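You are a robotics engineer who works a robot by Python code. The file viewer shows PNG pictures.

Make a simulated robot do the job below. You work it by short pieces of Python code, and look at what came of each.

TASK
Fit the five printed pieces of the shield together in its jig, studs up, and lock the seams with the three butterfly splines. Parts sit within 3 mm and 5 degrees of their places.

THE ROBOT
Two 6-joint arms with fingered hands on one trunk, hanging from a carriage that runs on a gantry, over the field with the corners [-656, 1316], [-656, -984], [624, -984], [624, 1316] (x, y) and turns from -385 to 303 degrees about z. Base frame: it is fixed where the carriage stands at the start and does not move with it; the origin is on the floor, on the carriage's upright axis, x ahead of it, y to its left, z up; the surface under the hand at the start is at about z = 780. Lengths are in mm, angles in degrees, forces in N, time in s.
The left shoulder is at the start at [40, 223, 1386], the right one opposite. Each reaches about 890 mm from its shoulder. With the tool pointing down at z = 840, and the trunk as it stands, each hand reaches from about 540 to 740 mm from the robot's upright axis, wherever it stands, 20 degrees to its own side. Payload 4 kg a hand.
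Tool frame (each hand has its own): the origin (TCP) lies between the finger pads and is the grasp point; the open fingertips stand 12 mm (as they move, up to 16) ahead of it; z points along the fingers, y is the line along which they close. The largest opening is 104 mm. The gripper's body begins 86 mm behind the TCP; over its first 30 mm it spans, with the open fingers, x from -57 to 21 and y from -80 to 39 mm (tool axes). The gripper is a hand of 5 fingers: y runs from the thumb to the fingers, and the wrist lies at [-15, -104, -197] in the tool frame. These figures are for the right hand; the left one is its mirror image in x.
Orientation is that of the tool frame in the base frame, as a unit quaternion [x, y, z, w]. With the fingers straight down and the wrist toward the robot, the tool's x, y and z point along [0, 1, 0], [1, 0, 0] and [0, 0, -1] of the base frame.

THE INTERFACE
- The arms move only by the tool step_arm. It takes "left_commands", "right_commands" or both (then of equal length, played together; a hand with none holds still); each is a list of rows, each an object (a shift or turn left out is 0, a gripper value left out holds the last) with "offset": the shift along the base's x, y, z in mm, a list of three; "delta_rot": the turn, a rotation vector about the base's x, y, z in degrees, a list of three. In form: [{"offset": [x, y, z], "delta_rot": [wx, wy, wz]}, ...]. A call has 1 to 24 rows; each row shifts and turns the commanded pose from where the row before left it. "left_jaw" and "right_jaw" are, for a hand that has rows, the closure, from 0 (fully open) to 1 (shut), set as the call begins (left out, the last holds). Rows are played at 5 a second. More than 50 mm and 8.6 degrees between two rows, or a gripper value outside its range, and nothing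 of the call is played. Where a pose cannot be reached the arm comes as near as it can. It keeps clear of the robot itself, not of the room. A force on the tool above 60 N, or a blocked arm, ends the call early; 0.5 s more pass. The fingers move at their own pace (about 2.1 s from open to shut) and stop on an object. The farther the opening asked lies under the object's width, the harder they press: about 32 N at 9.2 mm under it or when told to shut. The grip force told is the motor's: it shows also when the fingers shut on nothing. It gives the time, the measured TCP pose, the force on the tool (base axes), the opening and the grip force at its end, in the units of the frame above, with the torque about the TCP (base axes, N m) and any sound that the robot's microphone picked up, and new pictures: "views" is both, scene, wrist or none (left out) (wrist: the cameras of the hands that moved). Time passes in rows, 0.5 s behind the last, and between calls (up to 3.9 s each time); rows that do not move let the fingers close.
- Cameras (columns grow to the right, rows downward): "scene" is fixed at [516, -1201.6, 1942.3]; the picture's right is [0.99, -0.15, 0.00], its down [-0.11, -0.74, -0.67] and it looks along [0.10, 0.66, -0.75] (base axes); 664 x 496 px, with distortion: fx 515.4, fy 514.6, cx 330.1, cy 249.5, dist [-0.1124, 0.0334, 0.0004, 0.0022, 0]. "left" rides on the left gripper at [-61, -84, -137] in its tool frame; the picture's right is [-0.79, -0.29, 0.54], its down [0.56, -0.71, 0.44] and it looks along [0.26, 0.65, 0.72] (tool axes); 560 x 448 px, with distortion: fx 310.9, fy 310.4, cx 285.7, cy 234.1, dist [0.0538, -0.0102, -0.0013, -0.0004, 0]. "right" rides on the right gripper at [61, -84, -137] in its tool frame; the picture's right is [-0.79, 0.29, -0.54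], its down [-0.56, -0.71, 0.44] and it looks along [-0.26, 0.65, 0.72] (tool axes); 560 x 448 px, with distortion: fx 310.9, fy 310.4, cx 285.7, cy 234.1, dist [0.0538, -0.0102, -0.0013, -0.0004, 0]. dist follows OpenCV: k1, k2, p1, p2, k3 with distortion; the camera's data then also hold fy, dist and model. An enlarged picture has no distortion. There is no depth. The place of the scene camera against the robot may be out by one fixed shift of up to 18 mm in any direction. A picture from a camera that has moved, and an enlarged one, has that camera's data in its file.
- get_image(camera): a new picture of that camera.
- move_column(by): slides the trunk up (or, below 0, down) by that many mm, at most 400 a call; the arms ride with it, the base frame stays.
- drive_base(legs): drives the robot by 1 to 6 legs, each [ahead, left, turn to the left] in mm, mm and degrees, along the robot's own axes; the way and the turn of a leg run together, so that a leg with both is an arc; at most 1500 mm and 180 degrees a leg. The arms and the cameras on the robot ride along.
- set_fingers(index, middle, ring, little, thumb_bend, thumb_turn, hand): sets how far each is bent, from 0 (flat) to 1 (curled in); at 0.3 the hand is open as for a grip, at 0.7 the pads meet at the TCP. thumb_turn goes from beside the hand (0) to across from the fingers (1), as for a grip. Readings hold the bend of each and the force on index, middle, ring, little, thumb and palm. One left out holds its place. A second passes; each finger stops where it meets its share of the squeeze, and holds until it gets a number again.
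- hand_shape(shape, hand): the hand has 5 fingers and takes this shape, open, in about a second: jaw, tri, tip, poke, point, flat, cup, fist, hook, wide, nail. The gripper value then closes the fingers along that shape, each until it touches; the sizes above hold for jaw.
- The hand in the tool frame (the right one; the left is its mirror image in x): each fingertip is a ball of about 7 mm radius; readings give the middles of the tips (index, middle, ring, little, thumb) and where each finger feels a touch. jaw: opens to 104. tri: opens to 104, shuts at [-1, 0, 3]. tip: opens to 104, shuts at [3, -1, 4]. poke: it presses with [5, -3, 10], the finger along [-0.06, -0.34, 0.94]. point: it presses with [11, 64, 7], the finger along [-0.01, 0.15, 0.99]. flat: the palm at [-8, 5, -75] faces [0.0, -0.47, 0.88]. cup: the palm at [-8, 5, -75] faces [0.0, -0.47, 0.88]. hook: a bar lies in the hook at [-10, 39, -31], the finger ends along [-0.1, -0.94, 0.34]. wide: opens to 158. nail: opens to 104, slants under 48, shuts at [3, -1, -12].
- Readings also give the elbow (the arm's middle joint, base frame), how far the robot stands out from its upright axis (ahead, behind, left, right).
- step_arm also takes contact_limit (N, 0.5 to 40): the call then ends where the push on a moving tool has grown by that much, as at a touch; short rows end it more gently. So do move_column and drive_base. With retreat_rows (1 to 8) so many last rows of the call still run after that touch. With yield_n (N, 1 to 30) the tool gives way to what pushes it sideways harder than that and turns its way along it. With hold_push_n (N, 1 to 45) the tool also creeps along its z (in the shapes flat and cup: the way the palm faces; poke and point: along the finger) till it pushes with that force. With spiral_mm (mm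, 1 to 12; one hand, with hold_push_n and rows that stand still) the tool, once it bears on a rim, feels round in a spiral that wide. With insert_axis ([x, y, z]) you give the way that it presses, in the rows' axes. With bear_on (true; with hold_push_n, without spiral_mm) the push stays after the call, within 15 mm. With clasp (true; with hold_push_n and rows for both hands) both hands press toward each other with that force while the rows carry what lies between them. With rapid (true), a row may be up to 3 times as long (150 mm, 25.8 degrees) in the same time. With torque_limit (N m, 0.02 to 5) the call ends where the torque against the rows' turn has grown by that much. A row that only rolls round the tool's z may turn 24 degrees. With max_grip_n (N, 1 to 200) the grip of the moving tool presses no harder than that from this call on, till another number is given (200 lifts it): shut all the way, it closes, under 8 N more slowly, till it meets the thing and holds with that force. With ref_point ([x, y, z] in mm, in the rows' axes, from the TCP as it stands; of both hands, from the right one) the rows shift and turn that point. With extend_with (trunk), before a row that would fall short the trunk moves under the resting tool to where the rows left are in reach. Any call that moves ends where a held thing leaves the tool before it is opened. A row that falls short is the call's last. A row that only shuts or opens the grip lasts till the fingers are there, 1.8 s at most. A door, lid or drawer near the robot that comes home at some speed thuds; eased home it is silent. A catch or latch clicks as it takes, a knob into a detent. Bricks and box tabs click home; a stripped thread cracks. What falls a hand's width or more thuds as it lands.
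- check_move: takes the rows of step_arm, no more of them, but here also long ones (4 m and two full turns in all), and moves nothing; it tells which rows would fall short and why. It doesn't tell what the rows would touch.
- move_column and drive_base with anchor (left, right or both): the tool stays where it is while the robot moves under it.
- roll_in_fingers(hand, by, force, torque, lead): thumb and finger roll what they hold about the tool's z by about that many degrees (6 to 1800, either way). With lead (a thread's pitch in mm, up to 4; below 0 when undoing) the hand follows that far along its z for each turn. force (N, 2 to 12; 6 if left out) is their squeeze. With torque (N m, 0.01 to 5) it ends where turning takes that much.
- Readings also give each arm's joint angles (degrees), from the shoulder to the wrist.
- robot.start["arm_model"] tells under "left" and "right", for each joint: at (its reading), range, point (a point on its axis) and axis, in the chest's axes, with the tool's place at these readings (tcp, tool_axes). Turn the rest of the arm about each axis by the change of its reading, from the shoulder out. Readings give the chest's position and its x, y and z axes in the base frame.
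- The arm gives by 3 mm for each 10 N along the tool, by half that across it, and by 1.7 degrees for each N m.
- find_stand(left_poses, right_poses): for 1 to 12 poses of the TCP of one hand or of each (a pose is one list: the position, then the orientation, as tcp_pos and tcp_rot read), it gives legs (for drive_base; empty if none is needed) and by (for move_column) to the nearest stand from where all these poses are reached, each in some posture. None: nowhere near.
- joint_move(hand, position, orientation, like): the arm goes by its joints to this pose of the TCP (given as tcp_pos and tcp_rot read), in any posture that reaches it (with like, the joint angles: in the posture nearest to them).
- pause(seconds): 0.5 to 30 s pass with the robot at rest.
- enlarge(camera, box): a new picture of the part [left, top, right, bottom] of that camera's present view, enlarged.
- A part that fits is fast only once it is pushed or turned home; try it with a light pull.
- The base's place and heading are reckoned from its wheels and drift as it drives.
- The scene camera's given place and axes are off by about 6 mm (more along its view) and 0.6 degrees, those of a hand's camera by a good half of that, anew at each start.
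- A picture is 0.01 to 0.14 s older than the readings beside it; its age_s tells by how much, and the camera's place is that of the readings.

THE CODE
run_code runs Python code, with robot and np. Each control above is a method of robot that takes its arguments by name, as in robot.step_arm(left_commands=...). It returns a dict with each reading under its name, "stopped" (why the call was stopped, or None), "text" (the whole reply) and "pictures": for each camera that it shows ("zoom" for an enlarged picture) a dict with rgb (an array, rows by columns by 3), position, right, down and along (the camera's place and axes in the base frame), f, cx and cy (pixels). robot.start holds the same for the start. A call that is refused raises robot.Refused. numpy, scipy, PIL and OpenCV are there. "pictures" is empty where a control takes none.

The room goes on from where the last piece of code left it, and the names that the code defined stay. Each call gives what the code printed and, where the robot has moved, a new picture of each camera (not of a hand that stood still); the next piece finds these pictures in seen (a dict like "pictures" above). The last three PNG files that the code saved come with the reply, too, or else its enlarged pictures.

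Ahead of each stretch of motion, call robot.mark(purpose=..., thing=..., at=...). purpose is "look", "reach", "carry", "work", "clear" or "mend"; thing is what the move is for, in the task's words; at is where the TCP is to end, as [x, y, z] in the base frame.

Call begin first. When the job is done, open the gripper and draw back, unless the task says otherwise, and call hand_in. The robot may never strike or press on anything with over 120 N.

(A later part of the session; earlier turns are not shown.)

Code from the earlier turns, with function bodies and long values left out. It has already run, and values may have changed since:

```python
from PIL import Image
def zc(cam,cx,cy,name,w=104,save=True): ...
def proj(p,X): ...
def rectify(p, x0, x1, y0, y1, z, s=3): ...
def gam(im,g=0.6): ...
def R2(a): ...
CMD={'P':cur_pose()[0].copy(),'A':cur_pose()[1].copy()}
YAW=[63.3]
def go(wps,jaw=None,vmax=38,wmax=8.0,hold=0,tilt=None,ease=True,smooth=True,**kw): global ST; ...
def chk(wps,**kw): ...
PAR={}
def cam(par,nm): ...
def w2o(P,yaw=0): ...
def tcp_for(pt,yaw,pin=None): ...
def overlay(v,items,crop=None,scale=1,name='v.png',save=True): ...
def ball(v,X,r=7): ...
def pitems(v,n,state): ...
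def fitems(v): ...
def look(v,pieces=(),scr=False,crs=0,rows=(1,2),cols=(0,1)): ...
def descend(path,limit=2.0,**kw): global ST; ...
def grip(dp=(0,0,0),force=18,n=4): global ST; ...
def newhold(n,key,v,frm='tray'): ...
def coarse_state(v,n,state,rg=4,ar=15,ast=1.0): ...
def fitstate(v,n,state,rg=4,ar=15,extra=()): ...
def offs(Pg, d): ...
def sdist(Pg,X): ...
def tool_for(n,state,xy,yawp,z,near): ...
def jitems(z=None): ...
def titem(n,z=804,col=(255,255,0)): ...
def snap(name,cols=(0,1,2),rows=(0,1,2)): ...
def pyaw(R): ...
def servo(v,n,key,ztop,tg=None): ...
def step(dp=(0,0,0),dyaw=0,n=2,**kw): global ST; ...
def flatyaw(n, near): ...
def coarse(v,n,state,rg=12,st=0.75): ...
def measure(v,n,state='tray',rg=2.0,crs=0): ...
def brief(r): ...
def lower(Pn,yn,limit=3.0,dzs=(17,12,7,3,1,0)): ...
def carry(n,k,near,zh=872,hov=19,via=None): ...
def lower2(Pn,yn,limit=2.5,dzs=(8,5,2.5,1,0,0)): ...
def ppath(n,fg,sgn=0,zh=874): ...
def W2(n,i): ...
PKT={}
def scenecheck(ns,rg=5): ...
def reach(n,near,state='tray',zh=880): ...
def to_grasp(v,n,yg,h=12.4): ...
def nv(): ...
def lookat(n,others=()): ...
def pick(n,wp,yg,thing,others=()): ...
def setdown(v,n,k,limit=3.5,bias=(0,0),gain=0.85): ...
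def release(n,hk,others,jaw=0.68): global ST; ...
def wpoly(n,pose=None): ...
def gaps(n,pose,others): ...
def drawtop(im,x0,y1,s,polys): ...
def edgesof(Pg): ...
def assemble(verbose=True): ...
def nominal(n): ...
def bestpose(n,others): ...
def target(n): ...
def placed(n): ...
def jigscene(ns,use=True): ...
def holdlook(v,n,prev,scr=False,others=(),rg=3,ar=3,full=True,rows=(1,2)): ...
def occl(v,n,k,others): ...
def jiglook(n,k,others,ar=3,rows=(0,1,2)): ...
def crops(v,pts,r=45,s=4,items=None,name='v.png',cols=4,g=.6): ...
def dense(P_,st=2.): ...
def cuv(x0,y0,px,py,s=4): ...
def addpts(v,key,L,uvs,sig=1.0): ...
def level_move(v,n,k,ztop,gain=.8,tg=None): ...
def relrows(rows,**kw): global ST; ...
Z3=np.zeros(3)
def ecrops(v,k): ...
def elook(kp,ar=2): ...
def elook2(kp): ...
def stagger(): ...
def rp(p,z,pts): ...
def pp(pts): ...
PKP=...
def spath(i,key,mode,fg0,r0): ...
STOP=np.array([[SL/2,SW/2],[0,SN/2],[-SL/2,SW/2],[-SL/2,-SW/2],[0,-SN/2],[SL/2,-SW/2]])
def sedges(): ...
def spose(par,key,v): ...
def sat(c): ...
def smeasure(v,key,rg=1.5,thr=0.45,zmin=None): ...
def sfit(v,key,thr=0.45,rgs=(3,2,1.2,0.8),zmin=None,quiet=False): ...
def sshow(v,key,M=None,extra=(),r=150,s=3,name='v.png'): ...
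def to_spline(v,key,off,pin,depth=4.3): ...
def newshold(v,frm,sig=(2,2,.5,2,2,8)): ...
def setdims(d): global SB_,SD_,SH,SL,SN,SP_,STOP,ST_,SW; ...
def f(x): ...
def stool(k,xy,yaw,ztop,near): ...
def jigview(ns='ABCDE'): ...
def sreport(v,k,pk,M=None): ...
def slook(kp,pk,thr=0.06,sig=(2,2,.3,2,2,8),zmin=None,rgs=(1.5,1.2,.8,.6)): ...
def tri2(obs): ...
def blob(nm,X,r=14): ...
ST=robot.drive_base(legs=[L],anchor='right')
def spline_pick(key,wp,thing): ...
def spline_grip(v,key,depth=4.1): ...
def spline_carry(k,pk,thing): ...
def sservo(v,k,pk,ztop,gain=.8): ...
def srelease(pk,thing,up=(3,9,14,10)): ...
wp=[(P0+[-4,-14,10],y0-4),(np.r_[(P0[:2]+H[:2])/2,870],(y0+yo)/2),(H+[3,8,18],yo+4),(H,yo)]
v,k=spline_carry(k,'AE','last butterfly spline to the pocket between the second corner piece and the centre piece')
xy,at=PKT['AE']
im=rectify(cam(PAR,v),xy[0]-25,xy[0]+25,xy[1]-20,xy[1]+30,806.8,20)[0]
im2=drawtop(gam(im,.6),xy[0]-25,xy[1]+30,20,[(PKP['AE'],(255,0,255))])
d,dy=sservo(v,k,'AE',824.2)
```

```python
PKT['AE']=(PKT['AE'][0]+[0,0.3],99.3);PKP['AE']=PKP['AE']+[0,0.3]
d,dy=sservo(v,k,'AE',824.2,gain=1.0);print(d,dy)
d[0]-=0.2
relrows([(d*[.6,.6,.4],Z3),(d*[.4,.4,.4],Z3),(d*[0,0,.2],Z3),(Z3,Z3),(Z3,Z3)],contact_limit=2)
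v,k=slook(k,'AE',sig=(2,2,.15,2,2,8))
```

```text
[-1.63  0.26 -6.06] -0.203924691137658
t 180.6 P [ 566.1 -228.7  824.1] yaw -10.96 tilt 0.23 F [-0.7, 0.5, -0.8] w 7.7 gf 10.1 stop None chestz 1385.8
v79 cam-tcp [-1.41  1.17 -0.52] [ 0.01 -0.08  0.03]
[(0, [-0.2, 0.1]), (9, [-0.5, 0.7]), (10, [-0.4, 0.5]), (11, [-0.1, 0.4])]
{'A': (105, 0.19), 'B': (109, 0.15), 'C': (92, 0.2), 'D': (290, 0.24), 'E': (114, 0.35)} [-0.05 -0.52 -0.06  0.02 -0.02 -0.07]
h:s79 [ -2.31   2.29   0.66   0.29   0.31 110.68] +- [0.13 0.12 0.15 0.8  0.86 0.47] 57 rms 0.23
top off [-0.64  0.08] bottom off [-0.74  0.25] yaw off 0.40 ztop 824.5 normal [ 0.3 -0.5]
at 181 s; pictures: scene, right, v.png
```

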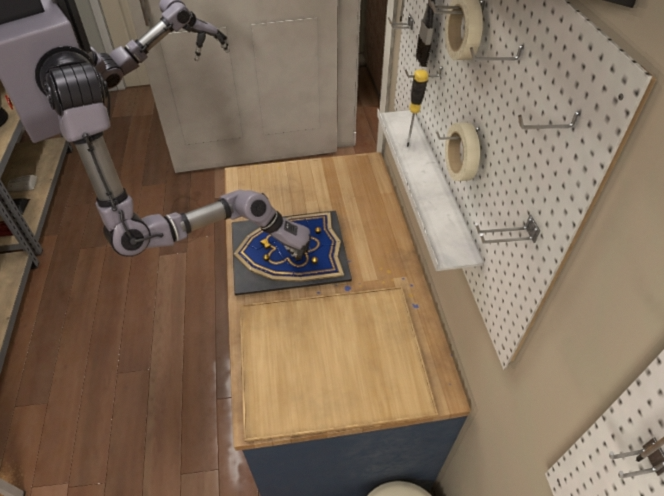

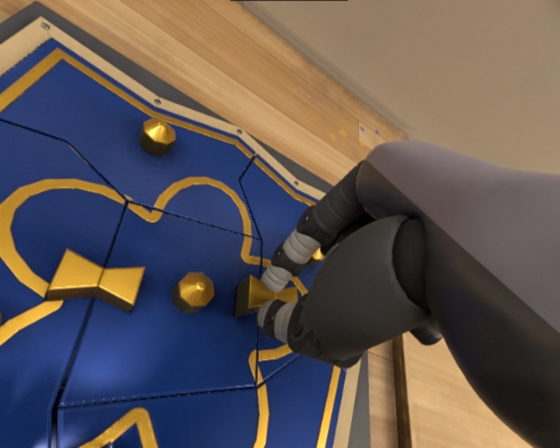

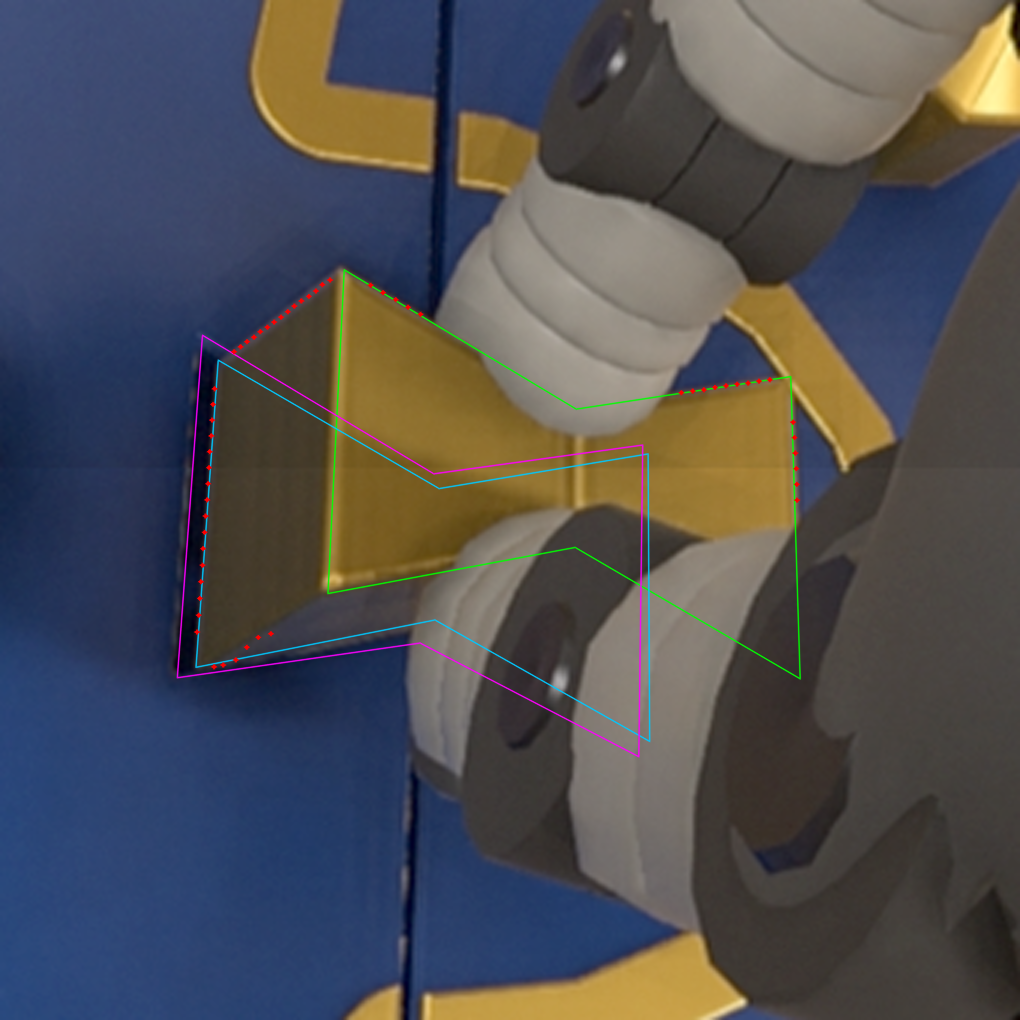

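```python
relrows([([0.3,0,-0.6],Z3)]+[([0,0,-1],Z3)]*8,contact_limit=3)
v,k=slook(k,'AE',sig=(2,2,.2,2,2,8),zmin=807.5)
```

```text
t 183.2 P [ 567.1 -227.9  817.2] yaw -10.96 tilt 0.26 F [0.6, 0.2, 1.5] w 7.7 gf 9.9 stop stopped in row 9 (right hand): the force on the tool changed by as much as was asked; the commanded pose now lies on the row's line, as far along as the tool got chestz 1385.8
v80 cam-tcp [ 0.36 -1.58  0.69] [-0.13 -0.1   0.2 ]
[(0, [2.0, 0.7]), (9, [2.0, -0.2]), (10, [2.2, 0.1]), (11, [2.2, 0.4])]
{'A': (98, 0.19), 'B': (101, 0.17), 'C': (86, 0.2), 'D': (287, 0.24), 'E': (114, 0.43)} [-0.99 -0.13 -1.08  0.01  0.07 -0.12]
h:s80 [ -2.28   2.29   0.67  -0.42  -0.21 110.18] +- [0.18 0.14 0.2  1.06 1.3  0.56] 31 rms 0.03
top off [ 0.34 -0.12] bottom off [ 0.35 -0.2 ] yaw off -0.06 ztop 817.1 normal [-0.   0.3]
at 183 s; pictures: scene, right, v.png
```

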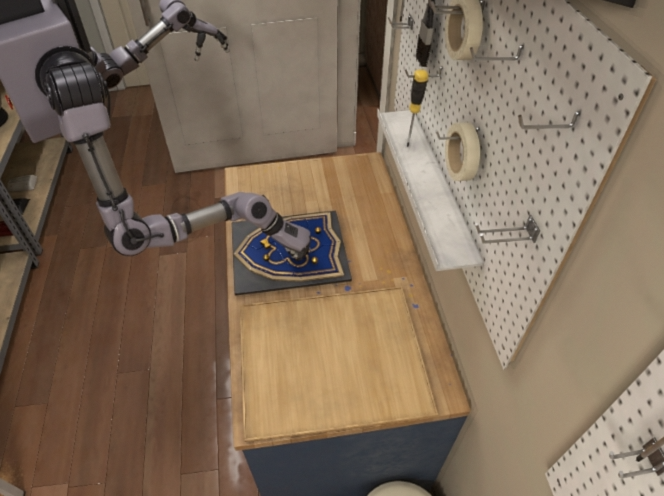

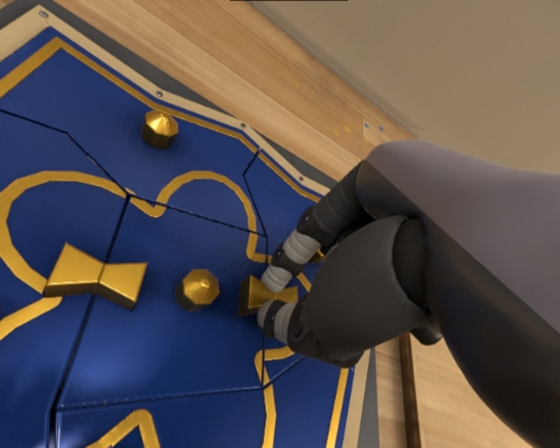

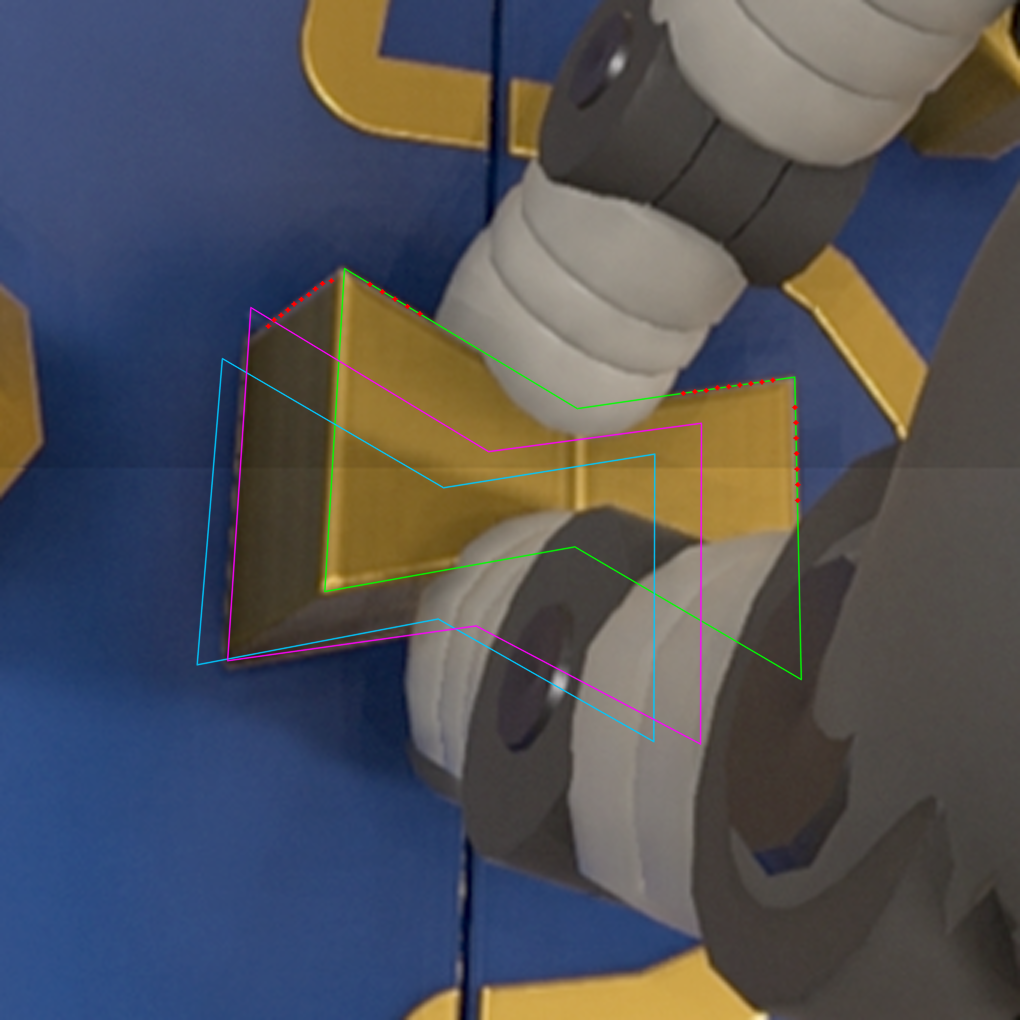

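```python
robot.mark(purpose='work',thing='press the last butterfly spline home',at=[567.1,-227.9,816.5])
ST=robot.step_arm(right_commands=[dict(offset=[0,0,0])]*5,hold_push_n=7)
brief(ST);print(ST['text'][:400]); print([ (kk,ST[kk]) for kk in ST if 'sound' in kk or 'mean' in kk])
v,k=slook(k,'AE',sig=(2,2,1.0,2,2,8),zmin=807.5)
```

```text
t 184.3 P [ 567.3 -227.8  816.7] yaw -10.96 tilt 0.26 F [-1.7, -0.3, 7.2] w 7.9 gf 10.0 stop None chestz 1385.8
t: 184.3
left_tcp_pos: [348.7, 620.0, 1022.2]
left_tcp_rot: [0.531, 0.848, -0.001, 0.0]
left_contact_force: [0.5, 0.6, 0.1]
left_mean force: [0.08, -0.13, -0.01]
left_wrist_torque: [0.0, -0.01, 0.0]
left_grip_width: 103.8
left_finger_force: 0.0
left_shape: jaw
left_bend: [0.3, 0.3, 0.3, 0.3, 0.3, 0.98]
left_finger forces: [0.0, 0.0, 0.1, 0.0, 0.1, 0.0]
left_fingertips: [[-11.0, 57.6, 2.6], [9.9, 6
[('left_mean force', [0.08, -0.13, -0.01]), ('right_mean force', [-1.01, -0.23, 5.84])]
v81 cam-tcp [ 0.37 -1.67  0.74] [-0.11 -0.16  0.24]
[(0, [1.9, 0.6]), (9, [1.8, -0.2]), (10, [2.0, 0.1]), (11, [2.1, 0.3])]
{'A': (98, 0.2), 'B': (101, 0.16), 'C': (84, 0.2), 'D': (287, 0.24), 'E': (114, 0.33)} [-0.89 -0.15 -1.11  0.03  0.05 -0.1 ]
h:s81 [ -2.48   2.22   0.93  -0.54  -0.77 109.99] +- [0.53 0.3  0.87 1.18 1.5  0.65] 31 rms 0.04
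top off [ 0.43 -0.11] bottom off [ 0.63 -0.25] yaw off -0.22 ztop 816.9 normal [-0.6  0.4]
at 184 s; pictures: scene, v.png
```

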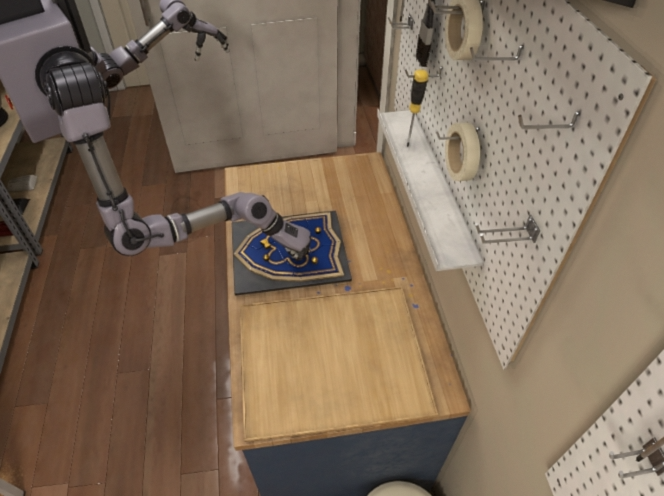

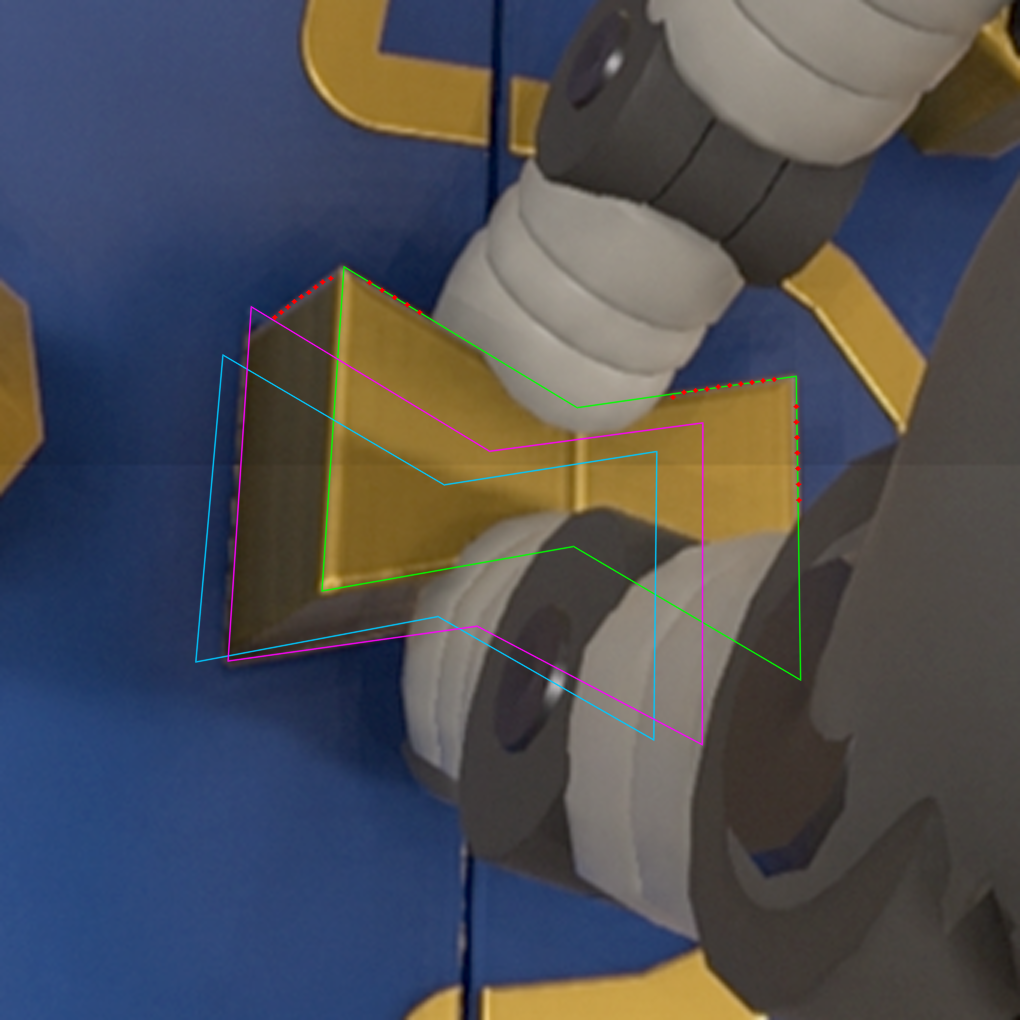

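```python
up=(3,9,14,10)
robot.mark(purpose='clear',thing='let go of the last butterfly spline',at=[567.3,-227.8,853.0])
relrows([([0,0,1.8],Z3),(Z3,Z3),(Z3,Z3)]+[([0,0,u],Z3) for u in up],right_jaw=0.73)
v=jigview();xy,at=PKT['AE']
zc('scene',*proj(cam(PAR,'scene0'),np.r_[xy,817])[0],'sQ',w=104,save=False)
ims=[rectify(cam(PAR,nm),xy[0]-25,xy[0]+25,xy[1]-25,xy[1]+25,817.0,14)[0] for nm in (v,'sQ')]
Image.fromarray(np.hstack([drawtop(im,xy[0]-25,xy[1]+25,14,[(STOP@R2(at).T+xy,(0,255,0))]) for im in ims])).save('v.png');print(cam(PAR,v)['position'])
```

```text
t 186.3 P [ 564.9 -229.1  851.5] yaw -10.96 tilt 0.16 F [-0.2, 0.1, 1.0] w 28.4 gf 0.0 stop None chestz 1385.8
v82 cam-tcp [ 0.59  1.44 -0.81] [-0.04  0.14  0.14]
[(0, [0.5, 0.2]), (9, [0.5, 0.3]), (10, [0.5, 0.3]), (11, [0.7, 0.3])]
{'A': (147, 0.17), 'B': (119, 0.16), 'C': (100, 0.21), 'D': (298, 0.22), 'E': (114, 0.42)} [-0.42 -0.29 -0.44  0.01  0.02 -0.08]
[ 494.43 -153.99  988.32]
at 186 s; pictures: scene, right, v.png
```

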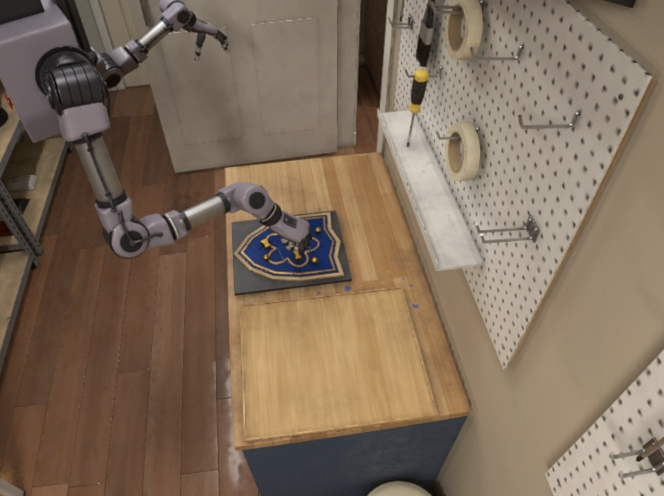

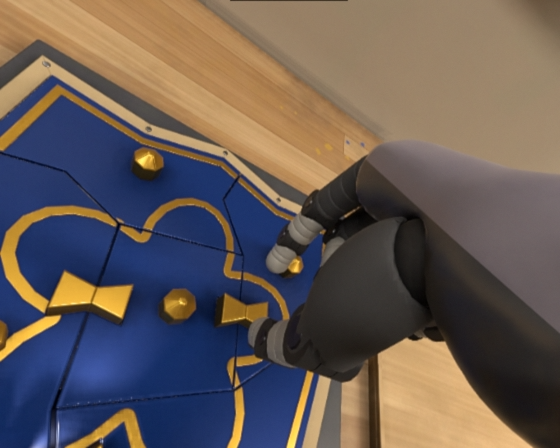

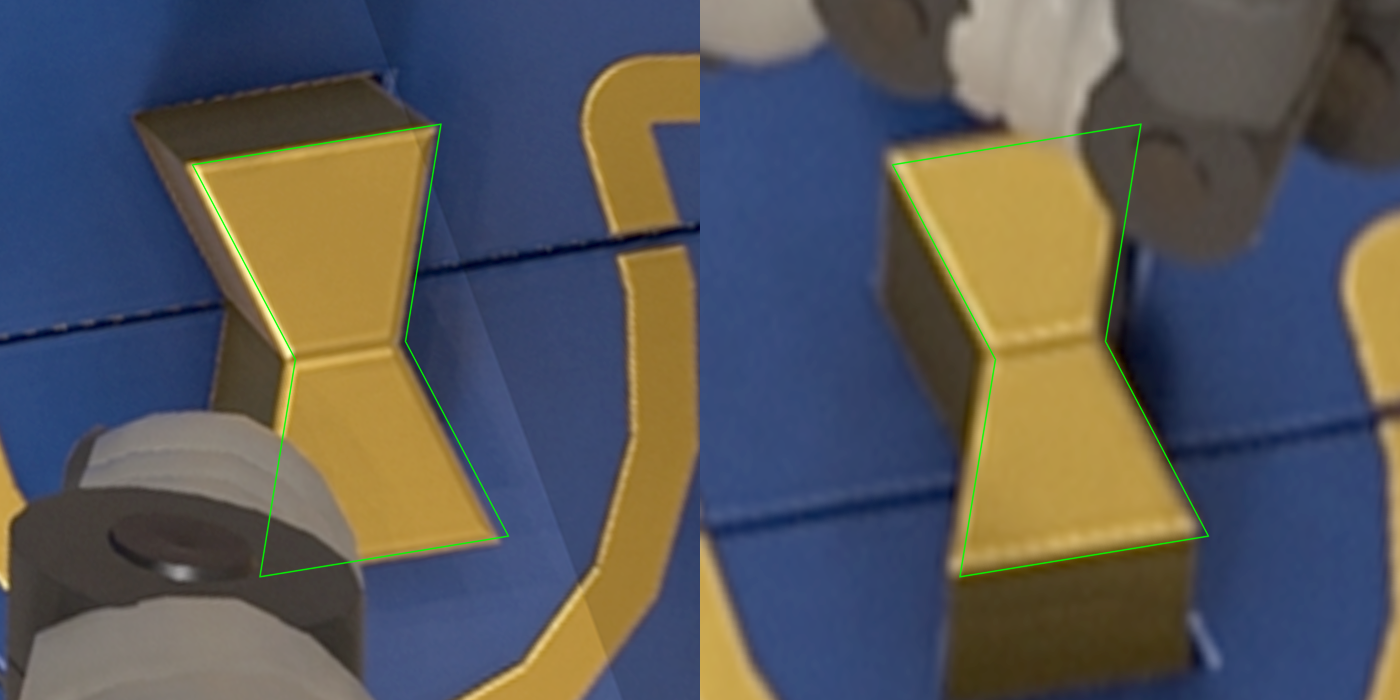

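```python
P0=CMD['P'].copy();y0=YAW[0];print(P0,y0)
for end in ([400,-120,950],[370,-110,940],[430,-130,960]):
    wp=[(P0+[-15,8,35],y0),(np.array(end,float),y0)]
    print(end,chk(wp))
```

```text
[ 564.65 -229.04  855.  ] -10.682009448223688
8 rows
right hand would fall short: row 7, 8 (row 7: the arm would meet the robot's body; short by 25.0 mm and 0.0 degrees; the last pose is in reach with the trunk moved by 150.0 mm; with extend_with the robot looks for a place from which the rows are in reach)
[400, -120, 950] None
9 rows
right hand would fall short: row 7, 8, 9 (row 7: the arm would meet the robot's body; short by 25.0 mm and 0.0 degrees; the last pose is in reach with the trunk moved by 50.0 mm; with extend_with the robot looks for a place from which the rows are in reach)
[370, -110, 940] None
7 rows
right hand would fall short: row 7 (row 7: the arm would meet the robot's body; short by 13.0 mm and 0.0 degrees; the last pose is in reach with the trunk moved by 100.0 mm; with extend_with the robot looks for a place from which the rows are in reach)
[430, -130, 960] None
at 186 s; pictures: scene
```

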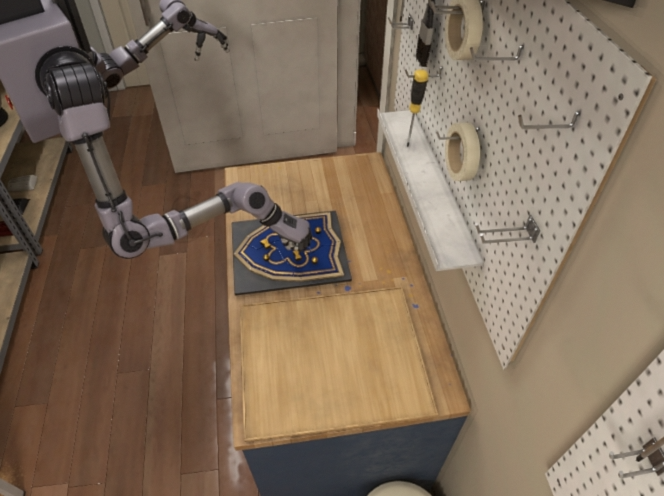

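```python
for end,yy in (([470,-130,960],y0),([480,-110,970],y0),([460,-140,950],y0),([490,-120,980],y0)):
    wp=[(P0+[-10,10,35],y0),(np.array(end,float),yy)]
    print(end,yy);chk(wp)
```

```text
[470, -130, 960] -10.682009448223688
7 rows
every row is in reach
[480, -110, 970] -10.682009448223688
7 rows
every row is in reach
[460, -140, 950] -10.682009448223688
7 rows
every row is in reach
[490, -120, 980] -10.682009448223688
7 rows
every row is in reach
at 186 s; pictures: scene
```

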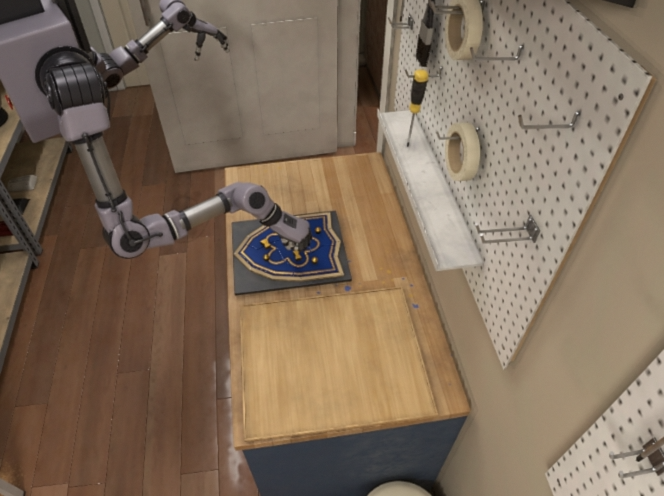

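```python
end=np.array([480,-110,970.])
robot.mark(purpose='clear',thing='draw the hand clear of the finished shield',at=[480.,-110.,970.])
go([(P0+[-10,10,35],y0),(end,y0)],jaw=0,hold=2)
zc('scene',287,248,'sFinal')
```

```text
t 188.3 P [ 481.1 -110.2  966.8] yaw -10.96 tilt 0.16 F [-0.6, -0.3, 0.1] w 99.4 gf 0.0 stop None chestz 1385.8
at 188 s; pictures: scene, right, sFinal.png
```

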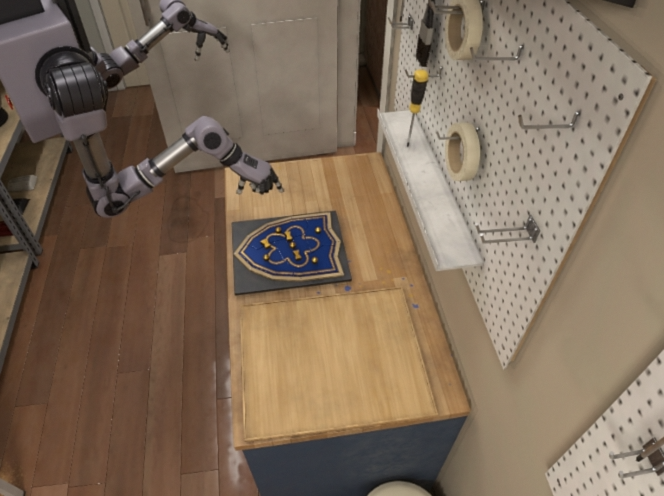

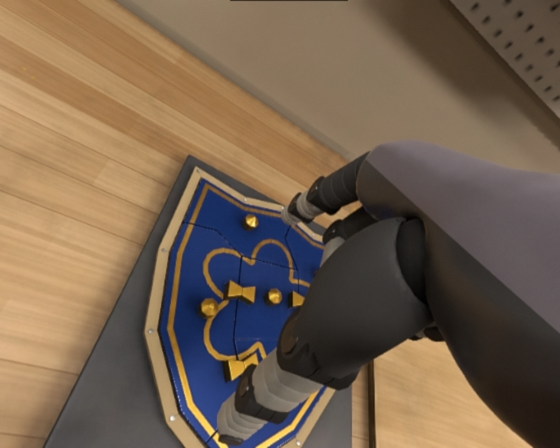

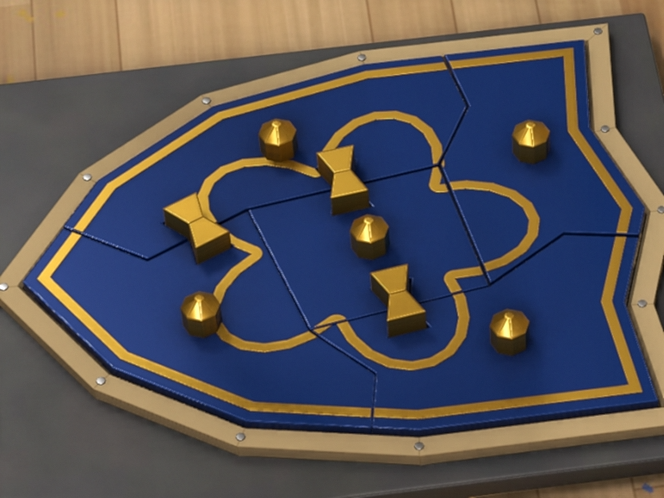

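```python
nm=jigscene('ABCDE',use=False)
for n in 'ABCDE': placed(n)
ims=[]
for pk in ('BC','BE','AE'):
    xy,at=PKT[pk]
    zc('scene',*proj(cam(PAR,'scene0'),np.r_[xy,817])[0],'sQ',w=104,save=False)
    im=rectify(cam(PAR,'sQ'),xy[0]-25,xy[0]+25,xy[1]-30,xy[1]+20,817.0,9)[0]
    ims.append(drawtop(im,xy[0]-25,xy[1]+20,9,[(STOP@R2(at).T+xy,(0,255,0))]))
Image.fromarray(np.hstack(ims)).save('v.png')
zc('scene',345,350,'sTray',w=300)
```

```text
A scene: shift [ 0.08 -0.07] turn 0.11 357 edges rms 0.08 | off nominal [-0.59 -0.31] -0.20
B scene: shift [-0.13  0.06] turn 0.23 383 edges rms 0.30 | off nominal [-0.61 -0.  ] 0.19
C scene: shift [ 0.46 -0.35] turn 0.08 327 edges rms 0.14 | off nominal [-0.04 -0.3 ] -0.21
D scene: shift [0.39 0.06] turn 0.18 301 edges rms 0.16 | off nominal [0.02 0.18] -0.19
E scene: shift [-0.82  0.43] turn 0.08 114 edges rms 0.16 | off nominal [-0.59  0.24] -0.13
A placed off [-0.67 -0.24] yaw -0.31 z 807.2 tilt [ 0.   -0.11]
B placed off [-0.48 -0.06] yaw -0.05 z 807.5 tilt [ 0.19 -0.  ]
C placed off [-0.51  0.05] yaw -0.28 z 807.2 tilt [ 0.1  -0.04]
D placed off [-0.37  0.12] yaw -0.37 z 807.6 tilt [0.03 0.  ]
E placed off [ 0.23 -0.18] yaw -0.21 z 806.8 tilt [ 0.01 -0.01]
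at 188 s; pictures: v.png, sTray.png
```

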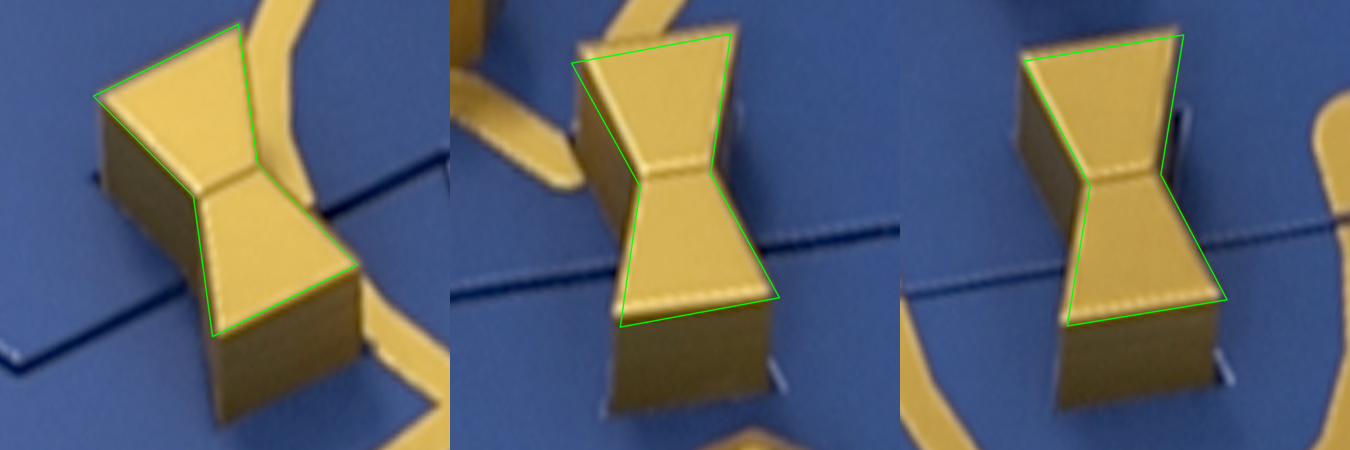

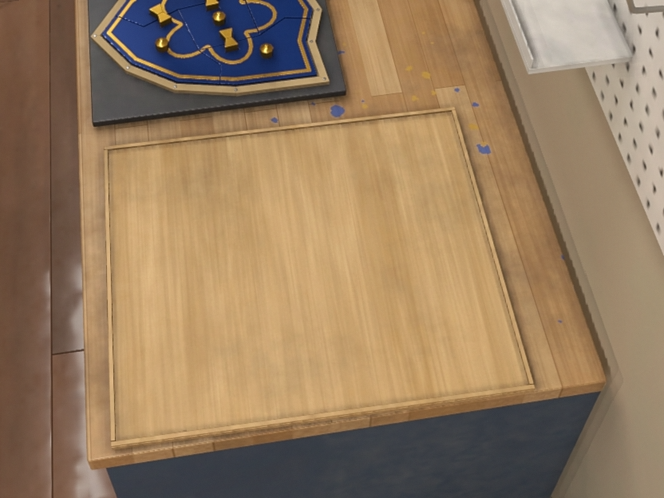

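Request:
hand_in()

```text
Handed in.
```

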